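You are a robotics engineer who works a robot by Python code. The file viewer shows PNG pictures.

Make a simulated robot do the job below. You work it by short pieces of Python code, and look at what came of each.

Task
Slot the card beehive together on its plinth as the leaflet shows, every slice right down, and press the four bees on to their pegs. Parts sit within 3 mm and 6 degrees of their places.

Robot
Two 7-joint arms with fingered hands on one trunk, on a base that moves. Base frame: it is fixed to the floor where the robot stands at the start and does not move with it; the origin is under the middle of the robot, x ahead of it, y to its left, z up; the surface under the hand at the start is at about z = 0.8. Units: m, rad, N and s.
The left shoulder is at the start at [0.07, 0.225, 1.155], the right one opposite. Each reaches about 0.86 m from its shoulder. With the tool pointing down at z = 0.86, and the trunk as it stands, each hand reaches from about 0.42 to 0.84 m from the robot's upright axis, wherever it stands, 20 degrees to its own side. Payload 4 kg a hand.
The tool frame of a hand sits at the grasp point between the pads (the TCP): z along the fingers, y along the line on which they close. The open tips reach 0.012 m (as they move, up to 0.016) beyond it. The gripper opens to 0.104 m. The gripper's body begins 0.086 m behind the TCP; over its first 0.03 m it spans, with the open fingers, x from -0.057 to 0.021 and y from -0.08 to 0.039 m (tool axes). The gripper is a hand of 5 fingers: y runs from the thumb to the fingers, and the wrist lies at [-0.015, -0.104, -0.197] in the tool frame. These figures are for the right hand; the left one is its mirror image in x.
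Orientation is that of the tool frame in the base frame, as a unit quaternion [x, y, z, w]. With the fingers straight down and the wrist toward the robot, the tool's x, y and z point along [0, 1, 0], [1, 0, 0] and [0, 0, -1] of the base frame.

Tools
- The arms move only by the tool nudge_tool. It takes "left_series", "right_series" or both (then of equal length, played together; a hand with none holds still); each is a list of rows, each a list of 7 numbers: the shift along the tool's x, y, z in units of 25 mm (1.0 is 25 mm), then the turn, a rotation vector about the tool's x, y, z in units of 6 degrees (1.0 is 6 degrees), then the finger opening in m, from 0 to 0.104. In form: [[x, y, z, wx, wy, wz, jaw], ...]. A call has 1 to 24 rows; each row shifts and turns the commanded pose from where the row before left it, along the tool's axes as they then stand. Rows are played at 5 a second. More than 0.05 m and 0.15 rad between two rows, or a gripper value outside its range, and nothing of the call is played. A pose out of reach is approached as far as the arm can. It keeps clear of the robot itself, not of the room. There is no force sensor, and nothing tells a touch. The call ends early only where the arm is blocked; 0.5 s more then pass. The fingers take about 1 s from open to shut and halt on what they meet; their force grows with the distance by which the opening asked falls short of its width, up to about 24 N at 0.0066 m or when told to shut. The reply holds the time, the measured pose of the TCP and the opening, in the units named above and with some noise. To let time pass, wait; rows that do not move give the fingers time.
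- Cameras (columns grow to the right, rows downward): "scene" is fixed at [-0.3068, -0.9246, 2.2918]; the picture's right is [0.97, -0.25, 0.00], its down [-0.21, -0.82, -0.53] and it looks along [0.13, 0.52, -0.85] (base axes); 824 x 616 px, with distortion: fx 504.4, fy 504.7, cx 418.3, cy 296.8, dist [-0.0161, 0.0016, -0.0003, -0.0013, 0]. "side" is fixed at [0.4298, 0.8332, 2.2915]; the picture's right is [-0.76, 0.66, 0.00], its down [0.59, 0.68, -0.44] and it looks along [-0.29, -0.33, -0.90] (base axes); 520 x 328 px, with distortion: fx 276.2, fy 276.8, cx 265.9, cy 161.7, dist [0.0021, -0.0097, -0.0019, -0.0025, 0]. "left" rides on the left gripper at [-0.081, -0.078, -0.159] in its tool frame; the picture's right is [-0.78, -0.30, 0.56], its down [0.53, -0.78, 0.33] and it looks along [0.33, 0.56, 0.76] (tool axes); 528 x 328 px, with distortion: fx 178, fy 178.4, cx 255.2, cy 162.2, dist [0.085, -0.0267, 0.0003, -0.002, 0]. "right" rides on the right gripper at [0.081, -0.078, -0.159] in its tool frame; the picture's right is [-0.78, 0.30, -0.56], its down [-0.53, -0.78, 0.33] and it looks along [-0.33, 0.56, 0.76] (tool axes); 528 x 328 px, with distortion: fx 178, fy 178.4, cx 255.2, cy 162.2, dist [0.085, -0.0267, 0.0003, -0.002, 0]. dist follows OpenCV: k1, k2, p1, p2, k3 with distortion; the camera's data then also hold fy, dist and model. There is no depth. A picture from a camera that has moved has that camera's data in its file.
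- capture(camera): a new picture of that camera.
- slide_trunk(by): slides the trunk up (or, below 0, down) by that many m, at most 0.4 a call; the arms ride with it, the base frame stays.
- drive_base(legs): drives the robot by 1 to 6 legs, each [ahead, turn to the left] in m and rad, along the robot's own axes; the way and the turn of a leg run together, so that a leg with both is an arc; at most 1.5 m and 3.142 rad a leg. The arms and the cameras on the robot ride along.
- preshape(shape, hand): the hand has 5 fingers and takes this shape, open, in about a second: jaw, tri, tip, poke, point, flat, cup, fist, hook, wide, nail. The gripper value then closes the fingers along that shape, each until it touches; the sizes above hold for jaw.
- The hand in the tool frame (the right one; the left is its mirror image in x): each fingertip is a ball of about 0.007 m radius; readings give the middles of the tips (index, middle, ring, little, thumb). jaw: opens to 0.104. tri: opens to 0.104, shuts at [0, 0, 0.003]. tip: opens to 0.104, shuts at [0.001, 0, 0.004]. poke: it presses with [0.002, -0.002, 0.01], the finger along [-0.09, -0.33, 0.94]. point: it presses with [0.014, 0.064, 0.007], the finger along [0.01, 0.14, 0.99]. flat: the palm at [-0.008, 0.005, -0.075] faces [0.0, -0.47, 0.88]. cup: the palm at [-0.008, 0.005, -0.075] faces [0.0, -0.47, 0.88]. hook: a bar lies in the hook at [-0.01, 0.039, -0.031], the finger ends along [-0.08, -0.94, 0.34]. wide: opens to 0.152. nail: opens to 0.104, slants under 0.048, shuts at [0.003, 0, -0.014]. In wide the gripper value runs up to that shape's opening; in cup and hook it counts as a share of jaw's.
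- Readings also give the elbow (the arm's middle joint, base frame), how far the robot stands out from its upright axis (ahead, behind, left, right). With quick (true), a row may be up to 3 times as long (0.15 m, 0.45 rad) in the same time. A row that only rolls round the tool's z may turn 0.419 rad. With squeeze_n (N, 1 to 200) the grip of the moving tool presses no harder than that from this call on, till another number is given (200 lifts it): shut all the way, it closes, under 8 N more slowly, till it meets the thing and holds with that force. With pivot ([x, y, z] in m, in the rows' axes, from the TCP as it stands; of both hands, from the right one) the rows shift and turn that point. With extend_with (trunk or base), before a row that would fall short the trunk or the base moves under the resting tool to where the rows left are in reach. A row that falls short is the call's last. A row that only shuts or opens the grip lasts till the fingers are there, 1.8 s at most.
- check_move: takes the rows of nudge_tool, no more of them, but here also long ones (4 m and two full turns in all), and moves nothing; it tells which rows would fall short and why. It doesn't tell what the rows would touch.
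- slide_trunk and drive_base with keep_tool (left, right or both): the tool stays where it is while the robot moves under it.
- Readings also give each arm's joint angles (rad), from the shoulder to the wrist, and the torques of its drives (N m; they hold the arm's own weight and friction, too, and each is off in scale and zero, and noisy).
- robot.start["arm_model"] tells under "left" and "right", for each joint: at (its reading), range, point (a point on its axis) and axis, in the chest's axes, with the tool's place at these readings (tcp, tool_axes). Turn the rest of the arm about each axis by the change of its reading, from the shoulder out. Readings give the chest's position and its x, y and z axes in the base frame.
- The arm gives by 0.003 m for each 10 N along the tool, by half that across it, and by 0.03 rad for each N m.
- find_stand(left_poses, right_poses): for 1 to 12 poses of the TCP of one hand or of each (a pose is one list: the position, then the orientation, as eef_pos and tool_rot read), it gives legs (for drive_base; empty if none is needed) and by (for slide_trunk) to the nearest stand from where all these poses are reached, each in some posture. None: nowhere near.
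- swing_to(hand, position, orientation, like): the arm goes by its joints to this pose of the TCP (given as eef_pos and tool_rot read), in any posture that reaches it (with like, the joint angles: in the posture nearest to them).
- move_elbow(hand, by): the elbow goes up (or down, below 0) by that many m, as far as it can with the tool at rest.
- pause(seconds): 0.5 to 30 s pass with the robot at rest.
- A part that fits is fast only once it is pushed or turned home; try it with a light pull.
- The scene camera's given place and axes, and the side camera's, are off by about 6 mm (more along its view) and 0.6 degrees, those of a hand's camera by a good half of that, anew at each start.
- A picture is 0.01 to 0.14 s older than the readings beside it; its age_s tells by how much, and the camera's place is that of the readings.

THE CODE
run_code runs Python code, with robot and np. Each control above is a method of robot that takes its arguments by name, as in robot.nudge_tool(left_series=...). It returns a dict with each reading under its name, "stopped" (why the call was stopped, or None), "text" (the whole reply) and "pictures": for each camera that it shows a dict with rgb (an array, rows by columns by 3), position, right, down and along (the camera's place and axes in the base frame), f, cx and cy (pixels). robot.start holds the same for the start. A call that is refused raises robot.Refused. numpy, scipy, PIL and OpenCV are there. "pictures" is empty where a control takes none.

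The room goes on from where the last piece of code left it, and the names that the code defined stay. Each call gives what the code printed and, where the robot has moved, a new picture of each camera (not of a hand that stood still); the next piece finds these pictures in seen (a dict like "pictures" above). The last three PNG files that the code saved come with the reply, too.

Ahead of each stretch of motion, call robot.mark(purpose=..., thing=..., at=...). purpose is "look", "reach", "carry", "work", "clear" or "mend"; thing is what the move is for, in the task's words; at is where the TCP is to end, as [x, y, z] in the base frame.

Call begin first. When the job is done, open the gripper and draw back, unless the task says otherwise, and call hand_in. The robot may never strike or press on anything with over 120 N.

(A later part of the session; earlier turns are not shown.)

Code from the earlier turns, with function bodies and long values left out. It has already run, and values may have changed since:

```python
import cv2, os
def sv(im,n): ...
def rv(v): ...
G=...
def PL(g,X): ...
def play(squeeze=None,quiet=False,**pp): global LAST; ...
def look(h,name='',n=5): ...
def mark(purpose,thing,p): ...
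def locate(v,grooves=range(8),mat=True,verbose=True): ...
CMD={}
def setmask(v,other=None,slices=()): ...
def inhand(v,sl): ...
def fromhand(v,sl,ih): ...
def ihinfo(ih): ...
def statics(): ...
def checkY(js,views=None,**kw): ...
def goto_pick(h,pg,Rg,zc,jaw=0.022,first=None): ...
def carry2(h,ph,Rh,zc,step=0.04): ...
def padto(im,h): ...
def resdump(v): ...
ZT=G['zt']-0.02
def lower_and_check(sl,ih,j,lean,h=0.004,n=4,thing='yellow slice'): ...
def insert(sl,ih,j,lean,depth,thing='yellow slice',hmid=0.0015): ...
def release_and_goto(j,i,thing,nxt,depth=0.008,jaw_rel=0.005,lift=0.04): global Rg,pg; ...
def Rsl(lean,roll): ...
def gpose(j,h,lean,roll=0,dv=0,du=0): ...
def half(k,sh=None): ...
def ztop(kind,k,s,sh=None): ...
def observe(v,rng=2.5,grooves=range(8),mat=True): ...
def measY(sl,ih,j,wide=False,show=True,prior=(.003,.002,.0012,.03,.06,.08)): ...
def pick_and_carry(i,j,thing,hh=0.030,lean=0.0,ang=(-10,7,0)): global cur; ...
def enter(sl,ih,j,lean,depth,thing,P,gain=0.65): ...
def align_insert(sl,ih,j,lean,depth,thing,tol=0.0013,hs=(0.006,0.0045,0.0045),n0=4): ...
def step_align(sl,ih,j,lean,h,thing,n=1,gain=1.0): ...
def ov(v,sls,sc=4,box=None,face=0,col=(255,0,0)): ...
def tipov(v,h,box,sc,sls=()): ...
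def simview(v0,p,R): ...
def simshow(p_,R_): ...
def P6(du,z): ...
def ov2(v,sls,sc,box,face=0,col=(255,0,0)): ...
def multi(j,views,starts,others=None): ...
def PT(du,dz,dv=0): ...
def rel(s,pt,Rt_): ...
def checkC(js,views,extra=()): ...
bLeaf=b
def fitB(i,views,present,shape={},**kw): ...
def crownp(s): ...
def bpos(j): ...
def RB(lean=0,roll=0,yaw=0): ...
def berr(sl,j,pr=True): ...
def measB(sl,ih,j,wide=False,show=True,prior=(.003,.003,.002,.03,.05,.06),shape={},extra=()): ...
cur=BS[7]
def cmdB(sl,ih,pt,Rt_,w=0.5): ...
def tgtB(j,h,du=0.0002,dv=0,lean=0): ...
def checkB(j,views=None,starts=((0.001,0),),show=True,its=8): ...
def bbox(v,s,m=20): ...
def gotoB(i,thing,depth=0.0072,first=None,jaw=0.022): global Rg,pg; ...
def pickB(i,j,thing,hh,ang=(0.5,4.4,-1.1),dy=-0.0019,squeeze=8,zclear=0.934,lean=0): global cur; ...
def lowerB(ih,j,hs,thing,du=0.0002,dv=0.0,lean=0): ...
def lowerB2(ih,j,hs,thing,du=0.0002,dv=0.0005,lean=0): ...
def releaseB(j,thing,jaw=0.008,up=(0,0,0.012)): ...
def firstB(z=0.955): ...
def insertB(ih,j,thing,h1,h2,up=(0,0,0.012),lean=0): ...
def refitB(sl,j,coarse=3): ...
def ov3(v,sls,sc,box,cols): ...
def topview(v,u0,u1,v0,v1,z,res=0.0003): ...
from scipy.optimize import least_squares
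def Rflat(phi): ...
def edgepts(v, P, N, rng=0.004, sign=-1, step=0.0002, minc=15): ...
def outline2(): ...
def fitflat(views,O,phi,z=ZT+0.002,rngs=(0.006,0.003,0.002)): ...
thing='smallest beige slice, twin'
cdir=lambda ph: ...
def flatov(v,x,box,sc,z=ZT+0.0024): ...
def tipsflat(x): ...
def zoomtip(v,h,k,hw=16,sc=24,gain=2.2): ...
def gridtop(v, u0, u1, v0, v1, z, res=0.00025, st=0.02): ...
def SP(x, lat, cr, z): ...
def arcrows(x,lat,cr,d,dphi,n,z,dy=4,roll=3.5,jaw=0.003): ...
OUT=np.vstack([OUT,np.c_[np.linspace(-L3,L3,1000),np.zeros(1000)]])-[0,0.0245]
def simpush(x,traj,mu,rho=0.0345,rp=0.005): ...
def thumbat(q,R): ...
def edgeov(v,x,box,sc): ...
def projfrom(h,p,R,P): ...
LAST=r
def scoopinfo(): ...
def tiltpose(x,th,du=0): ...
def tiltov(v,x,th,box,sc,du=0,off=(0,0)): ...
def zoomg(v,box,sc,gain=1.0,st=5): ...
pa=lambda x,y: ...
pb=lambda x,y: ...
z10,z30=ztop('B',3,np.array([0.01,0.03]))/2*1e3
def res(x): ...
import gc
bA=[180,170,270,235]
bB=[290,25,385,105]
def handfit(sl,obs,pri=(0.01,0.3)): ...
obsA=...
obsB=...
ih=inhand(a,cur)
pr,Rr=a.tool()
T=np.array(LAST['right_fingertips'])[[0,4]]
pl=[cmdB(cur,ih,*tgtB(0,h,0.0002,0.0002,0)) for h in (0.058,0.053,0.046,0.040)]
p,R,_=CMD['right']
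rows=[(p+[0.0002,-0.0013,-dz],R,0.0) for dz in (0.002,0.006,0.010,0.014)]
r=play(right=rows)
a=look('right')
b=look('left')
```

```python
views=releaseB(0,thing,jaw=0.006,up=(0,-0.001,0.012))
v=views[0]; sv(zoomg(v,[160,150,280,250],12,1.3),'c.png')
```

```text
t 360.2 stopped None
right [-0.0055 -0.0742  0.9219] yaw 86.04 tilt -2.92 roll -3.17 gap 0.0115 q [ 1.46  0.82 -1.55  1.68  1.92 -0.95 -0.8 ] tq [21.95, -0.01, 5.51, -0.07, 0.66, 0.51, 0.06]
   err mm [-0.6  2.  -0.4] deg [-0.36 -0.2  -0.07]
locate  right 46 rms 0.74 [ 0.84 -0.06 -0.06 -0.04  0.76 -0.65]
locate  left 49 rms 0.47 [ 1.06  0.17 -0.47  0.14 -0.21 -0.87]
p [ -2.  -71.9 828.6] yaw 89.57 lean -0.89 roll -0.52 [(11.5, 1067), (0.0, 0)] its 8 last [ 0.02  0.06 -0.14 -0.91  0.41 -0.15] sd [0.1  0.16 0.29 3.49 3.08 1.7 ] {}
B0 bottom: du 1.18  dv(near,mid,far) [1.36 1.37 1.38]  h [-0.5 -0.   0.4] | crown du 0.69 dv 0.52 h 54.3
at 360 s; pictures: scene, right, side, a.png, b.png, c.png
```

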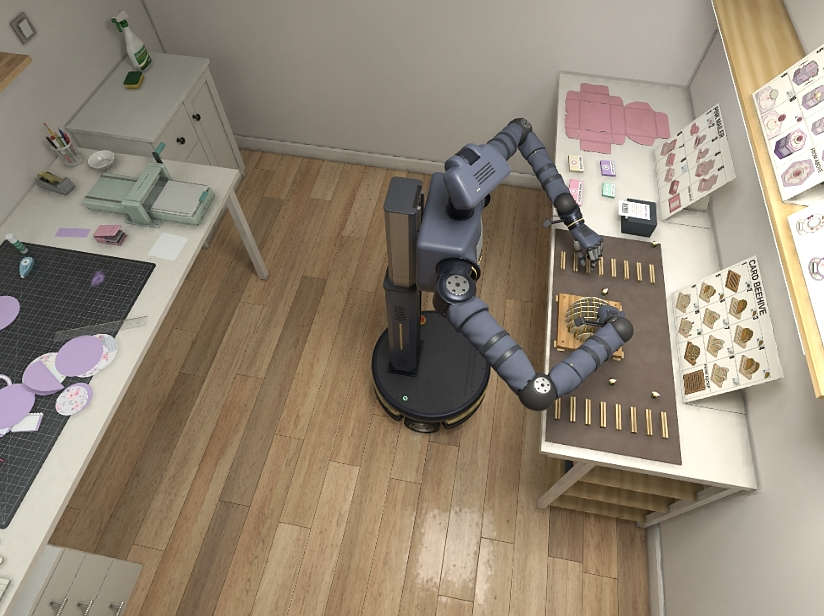

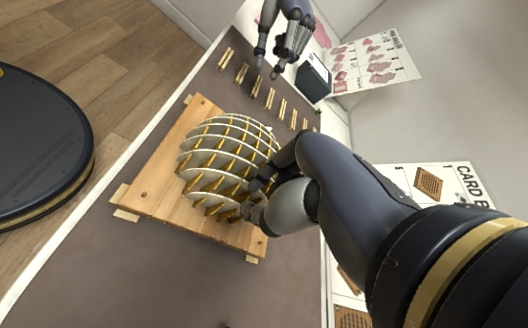

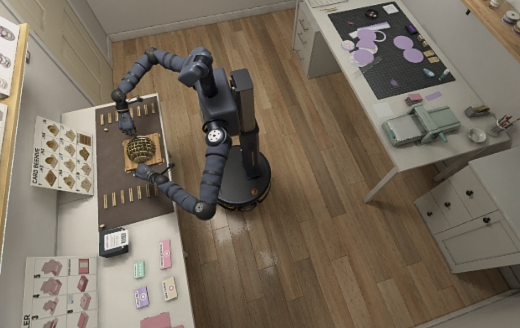

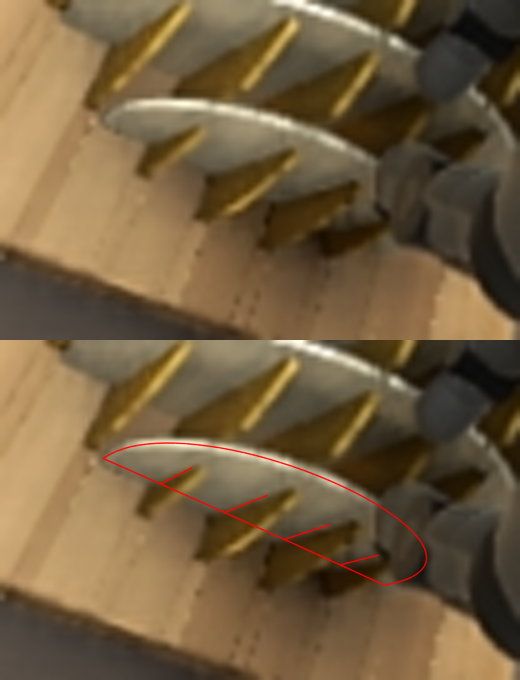

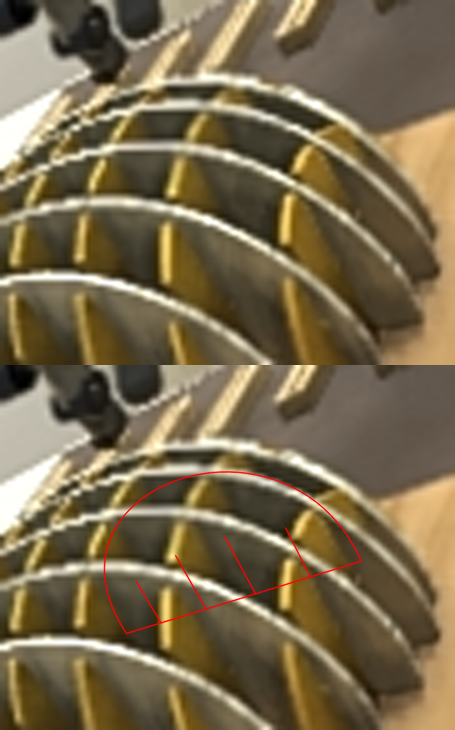

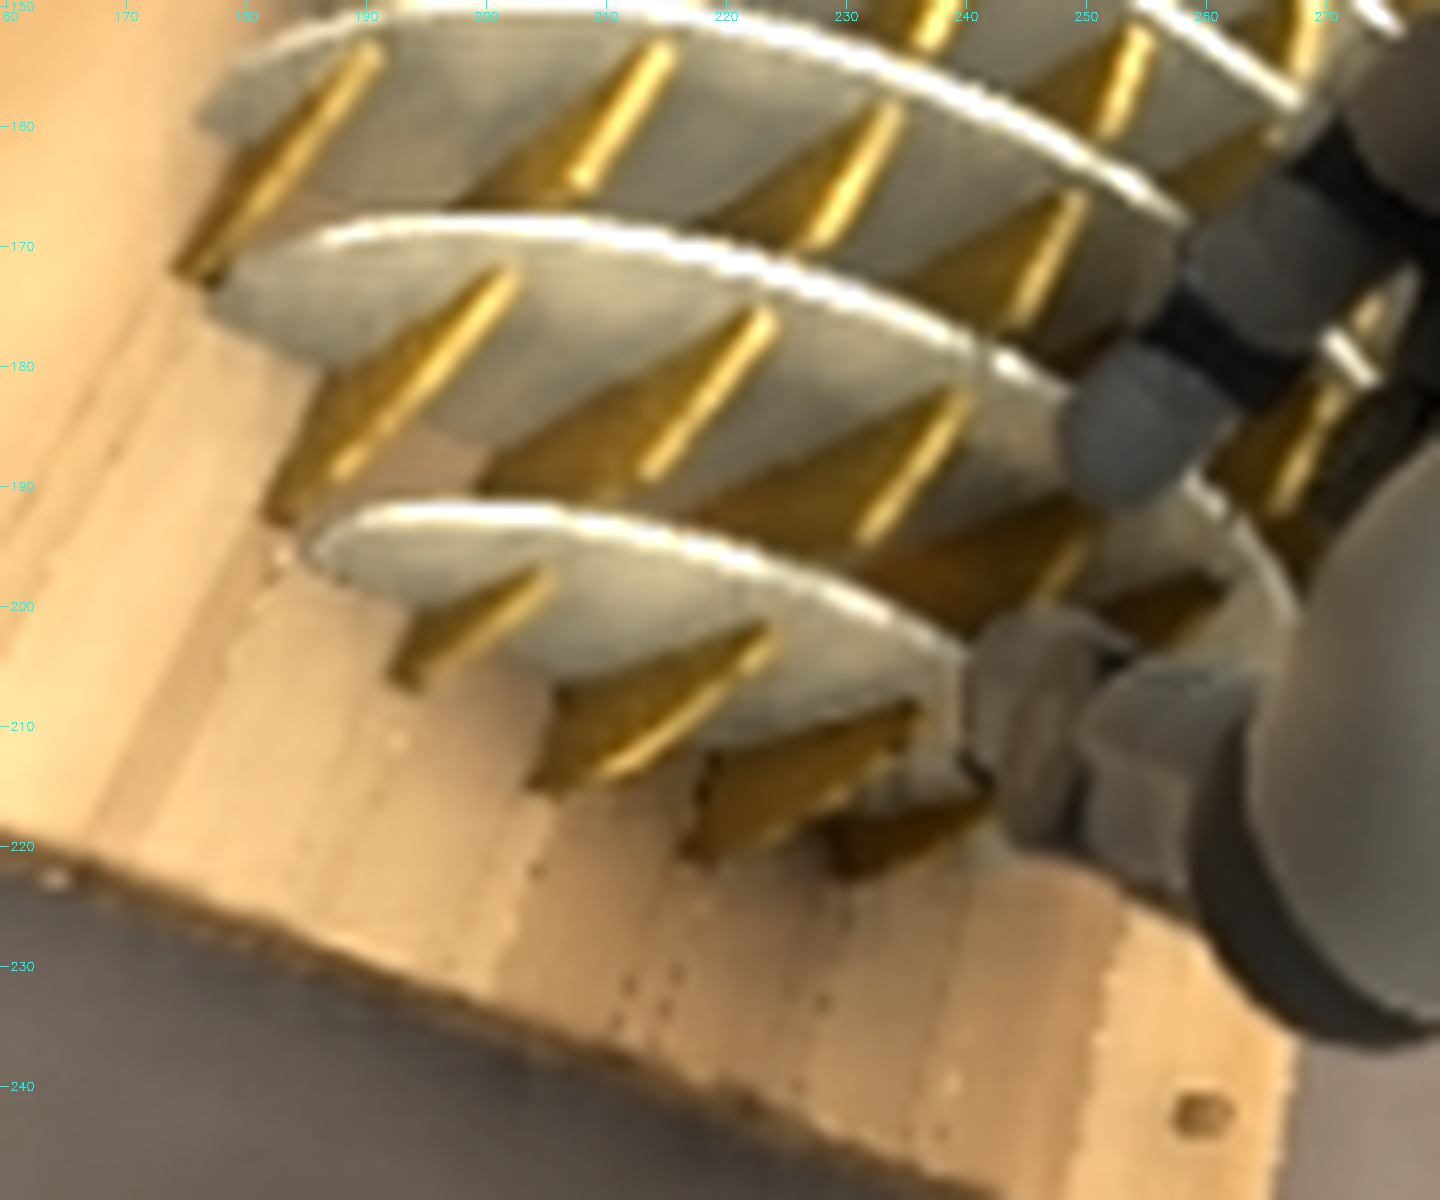

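```python
vs=[o for o in gc.get_objects() if type(o).__name__=='View' and hasattr(o,'r') and isinstance(o.r,dict) and o.h in('left','right')]
BEE0=[np.array([0.064,-0.207]),np.array([0.205,-0.222]),np.array([0.055,0.145]),np.array([0.24,0.40])]
def cands(P,maxd=0.35):
    out=[]; seen_=set()
    for v in vs:
        key=(v.h,v.r['time_s'])
        if key in seen_: continue
        seen_.add(key)
        c=v.cam()[0]; d=P-c; uv=v.P(P[None])[0]
        if 12<uv[0]<516 and 12<uv[1]<316 and np.linalg.norm(d)<maxd:
            ry=v.plane(uv[None],P[2])[0]
            if np.linalg.norm(ry-P)>0.002: continue
            out.append((np.linalg.norm(d),v,uv,np.degrees(np.arctan2(d[1],d[0])),np.degrees(np.arcsin(-d[2]/np.linalg.norm(d)))))
    return sorted(out,key=lambda o:o[0])
def tile(P,cs,hw=26,sc=6,nc=6):
    ims=[]
    for d,v,uv,az,el in cs:
        M=np.array([[1/sc,0,uv[0]-hw],[0,1/sc,uv[1]-hw]])
        im=cv2.warpAffine(v.rgb,M,(2*hw*sc,2*hw*sc),flags=cv2.INTER_CUBIC|cv2.WARP_INVERSE_MAP)
        cv2.putText(im,'%s %.1f d%d az%d el%d'%(v.h[0],v.r['time_s'],d*1e3,az,el),(3,14),0,0.5,(0,255,255),1); ims.append(im)
    while len(ims)%nc: ims.append(ims[0]*0)
    return np.vstack([np.hstack(ims[i:i+nc]) for i in range(0,len(ims),nc)])
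P=np.r_[BEE0[0],ZT+0.012]; c0=cands(P,0.45); print(len(vs),len(c0))
sv(tile(P,c0[:24]),'a.png')
```

```text
103 53
at 360 s; pictures: a.png
```

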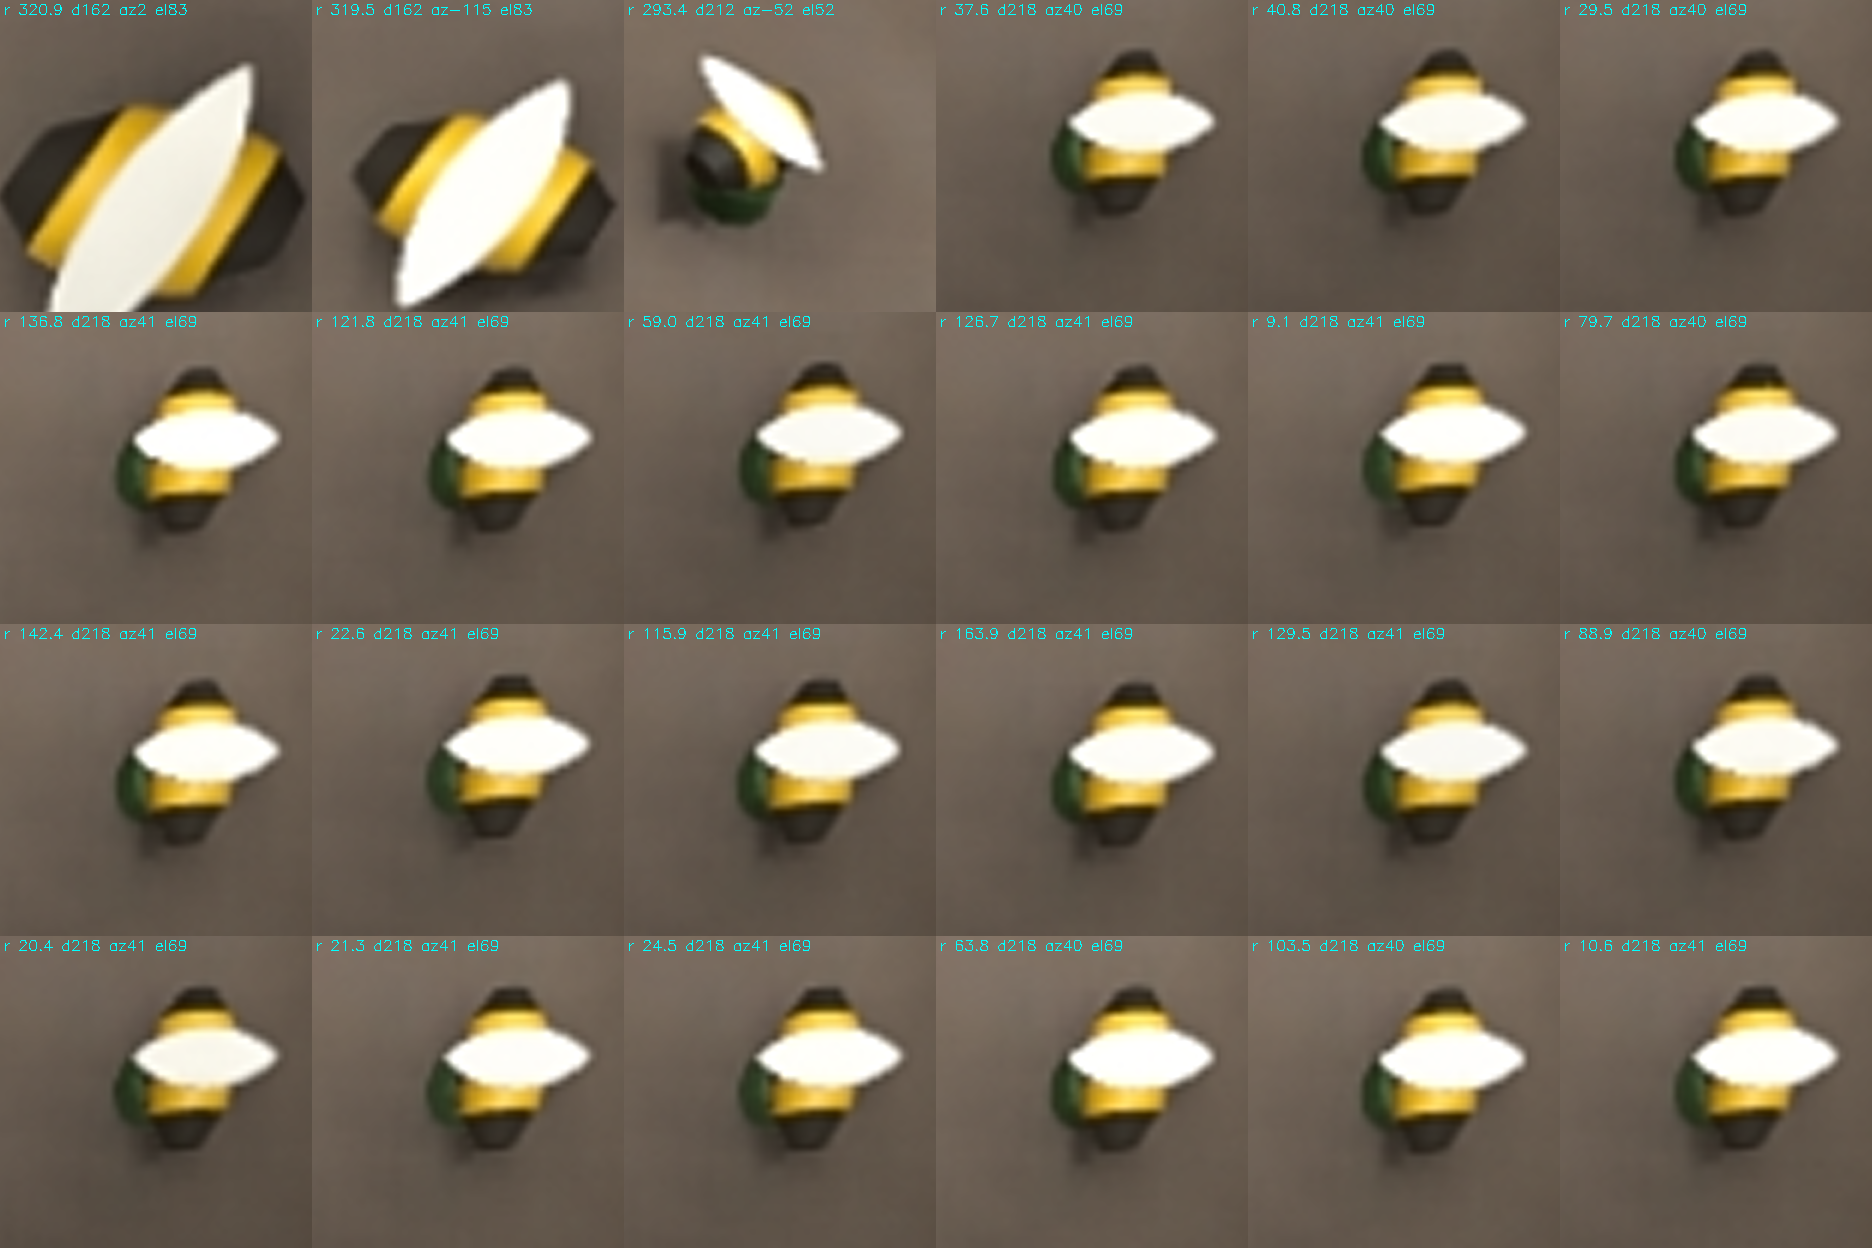

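```python
def cands(P,maxd=0.35,views=None,mg=6):
    out=[]
    for v in (views or vs):
        c=v.cam()[0]; d=P-c; uv=v.P(P[None])[0]
        if any(np.linalg.norm(c-o[1].cam()[0])<0.012 for o in out): continue
        if mg<uv[0]<528-mg and mg<uv[1]<328-mg and np.linalg.norm(d)<maxd:
            ry=v.plane(uv[None],P[2])[0]
            if np.linalg.norm(ry-P)>0.002: continue
            out.append((np.linalg.norm(d),v,uv,np.degrees(np.arctan2(d[1],d[0])),np.degrees(np.arcsin(-d[2]/np.linalg.norm(d)))))
    return sorted(out,key=lambda o:o[0])
class Rect:
    def __init__(s,v,P,hw=0.02,res=0.000125,gain=1.25):
        s.v=v; s.P0=np.array(P,float); s.c=v.cam()[0]; d=s.P0-s.c; s.D=np.linalg.norm(d); s.d=d/s.D
        s.r=np.cross(s.d,[0,0,1.]); s.r/=np.linalg.norm(s.r); s.u=np.cross(s.r,s.d); s.res=res; s.n=int(round(2*hw/res))
        g=(np.arange(s.n)-s.n/2+0.5)*res; X,Y=np.meshgrid(g,-g)
        uv=v.P(s.P0+X.reshape(-1,1)*s.r+Y.reshape(-1,1)*s.u).reshape(s.n,s.n,2).astype(np.float32)
        s.im=np.clip(cv2.remap(v.rgb,uv[...,0],uv[...,1],cv2.INTER_LANCZOS4)*float(gain),0,255).astype(np.uint8)
        cv2.putText(s.im,'%s %.1f d%d az%d el%d'%(v.h[0],v.r['time_s'],s.D*1e3,np.degrees(np.arctan2(s.d[1],s.d[0])),np.degrees(np.arcsin(-s.d[2]))),(3,14),0,0.45,(0,255,255),1)
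    def px(s,Q):
        d=np.atleast_2d(Q)-s.c; k=s.D/(d@s.d); return np.c_[(d@s.r)*k,-(d@s.u)*k]/s.res+s.n/2-0.5
    def line(s,Q,col=(255,0,0),closed=False):
        cv2.polylines(s.im,[(s.px(Q)*16).round().astype(np.int32)],closed,col,1,cv2.LINE_AA,4)
def grid(ims,nc=6):
    ims=list(ims)
    while len(ims)%nc: ims.append(ims[0]*0)
    return np.vstack([np.hstack(ims[i:i+nc]) for i in range(0,len(ims),nc)])
P=np.r_[BEE0[0],ZT+0.012]; c0=cands(P,0.45); print(len(c0))
sv(grid([Rect(c[1],P).im for c in c0[:24]]),'a.png')
P=np.r_[BEE0[2],ZT+0.012]; c2=cands(P,0.45); print(len(c2))
sv(grid([Rect(c[1],P).im for c in c2[:18]]),'b.png')
```

```text
29
30
at 360 s; pictures: a.png, b.png
```

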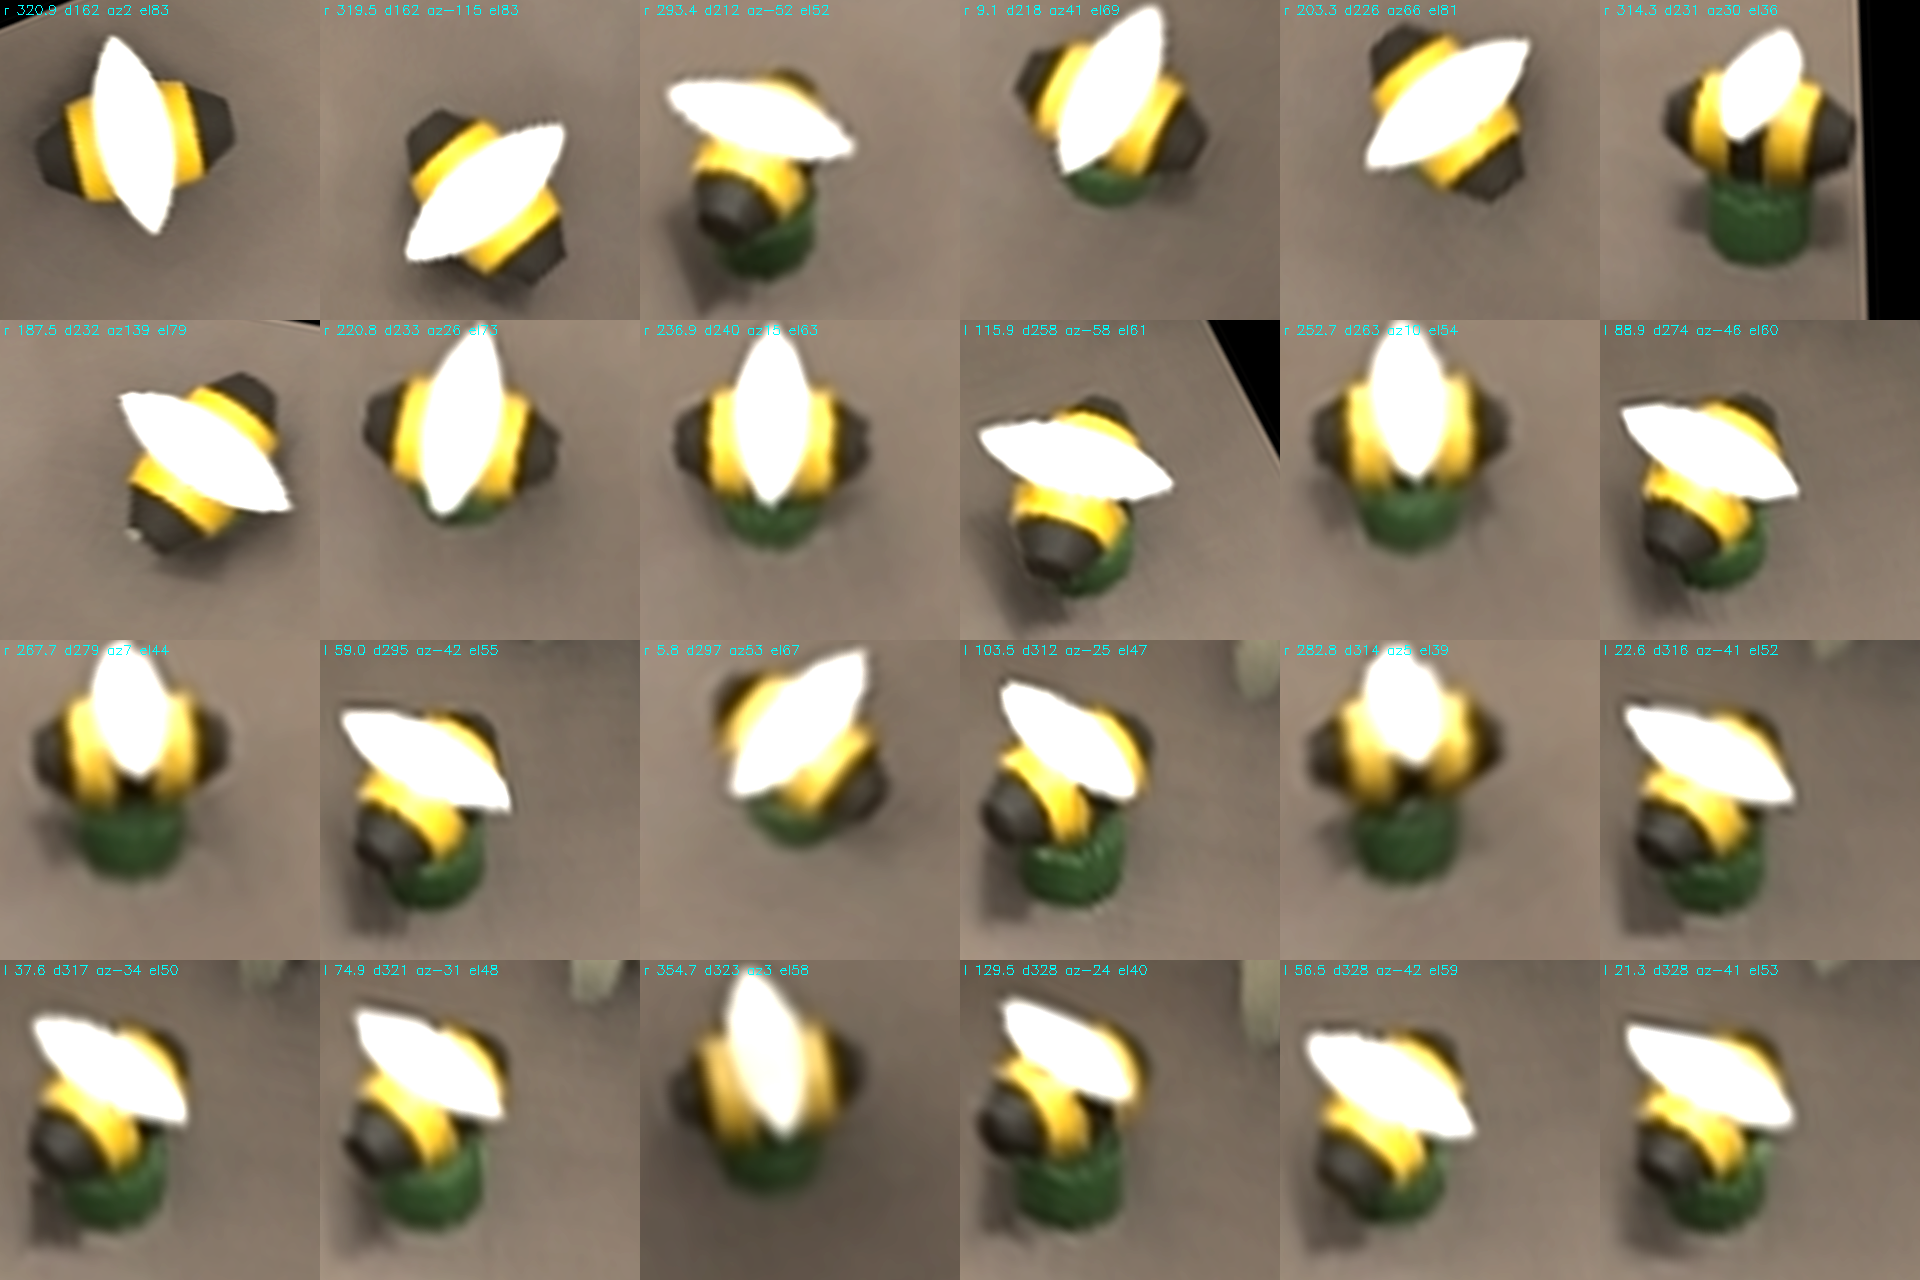

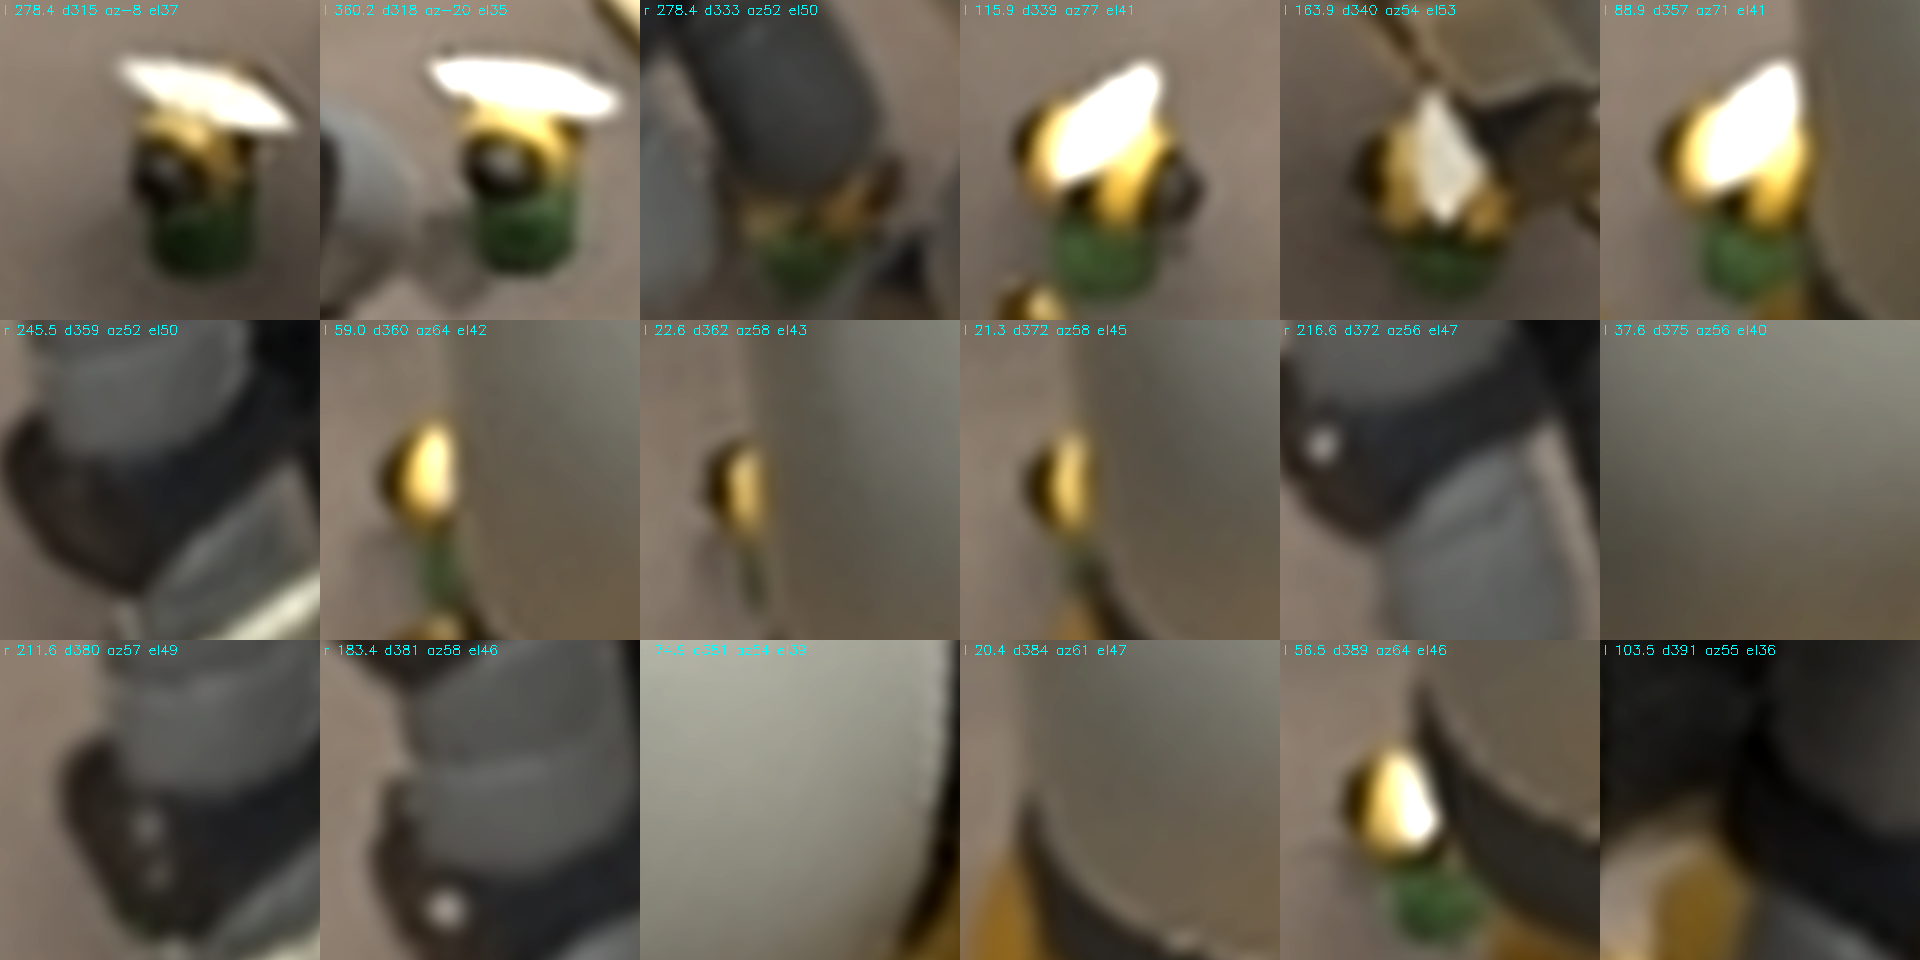

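```python
PEG0=[PL(G,np.array([su*0.088,sv_*0.088,0.004])) for su,sv_ in((-1,-1),(1,-1),(-1,1),(1,1))]
ims=[]
for P in PEG0:
    cs=cands(P,0.40); print(np.round(P,4),len(cs))
    cs=cs[:16]
    row=[Rect(c[1],P,hw=0.012,res=0.0001,gain=1.0).im for c in cs]
    while len(row)%8: row.append(row[0]*0)
    ims.append(grid(row,8))
sv(np.vstack(ims[:2]),'a.png'); sv(np.vstack(ims[2:]),'b.png')
print(type(bLeaf), bLeaf.r['time_s'] if hasattr(bLeaf,'r') else '')
sv(cv2.resize(bLeaf.rgb,None,fx=3,fy=3,interpolation=cv2.INTER_LANCZOS4),'c.png')
```

```text
[-0.0914 -0.0906  0.8326] 31
[ 0.0846 -0.092   0.8326] 30
[-0.09    0.0854  0.8326] 27
[0.086  0.084  0.8326] 28
<class 'View'> 163.9
at 360 s; pictures: a.png, b.png, c.png
```

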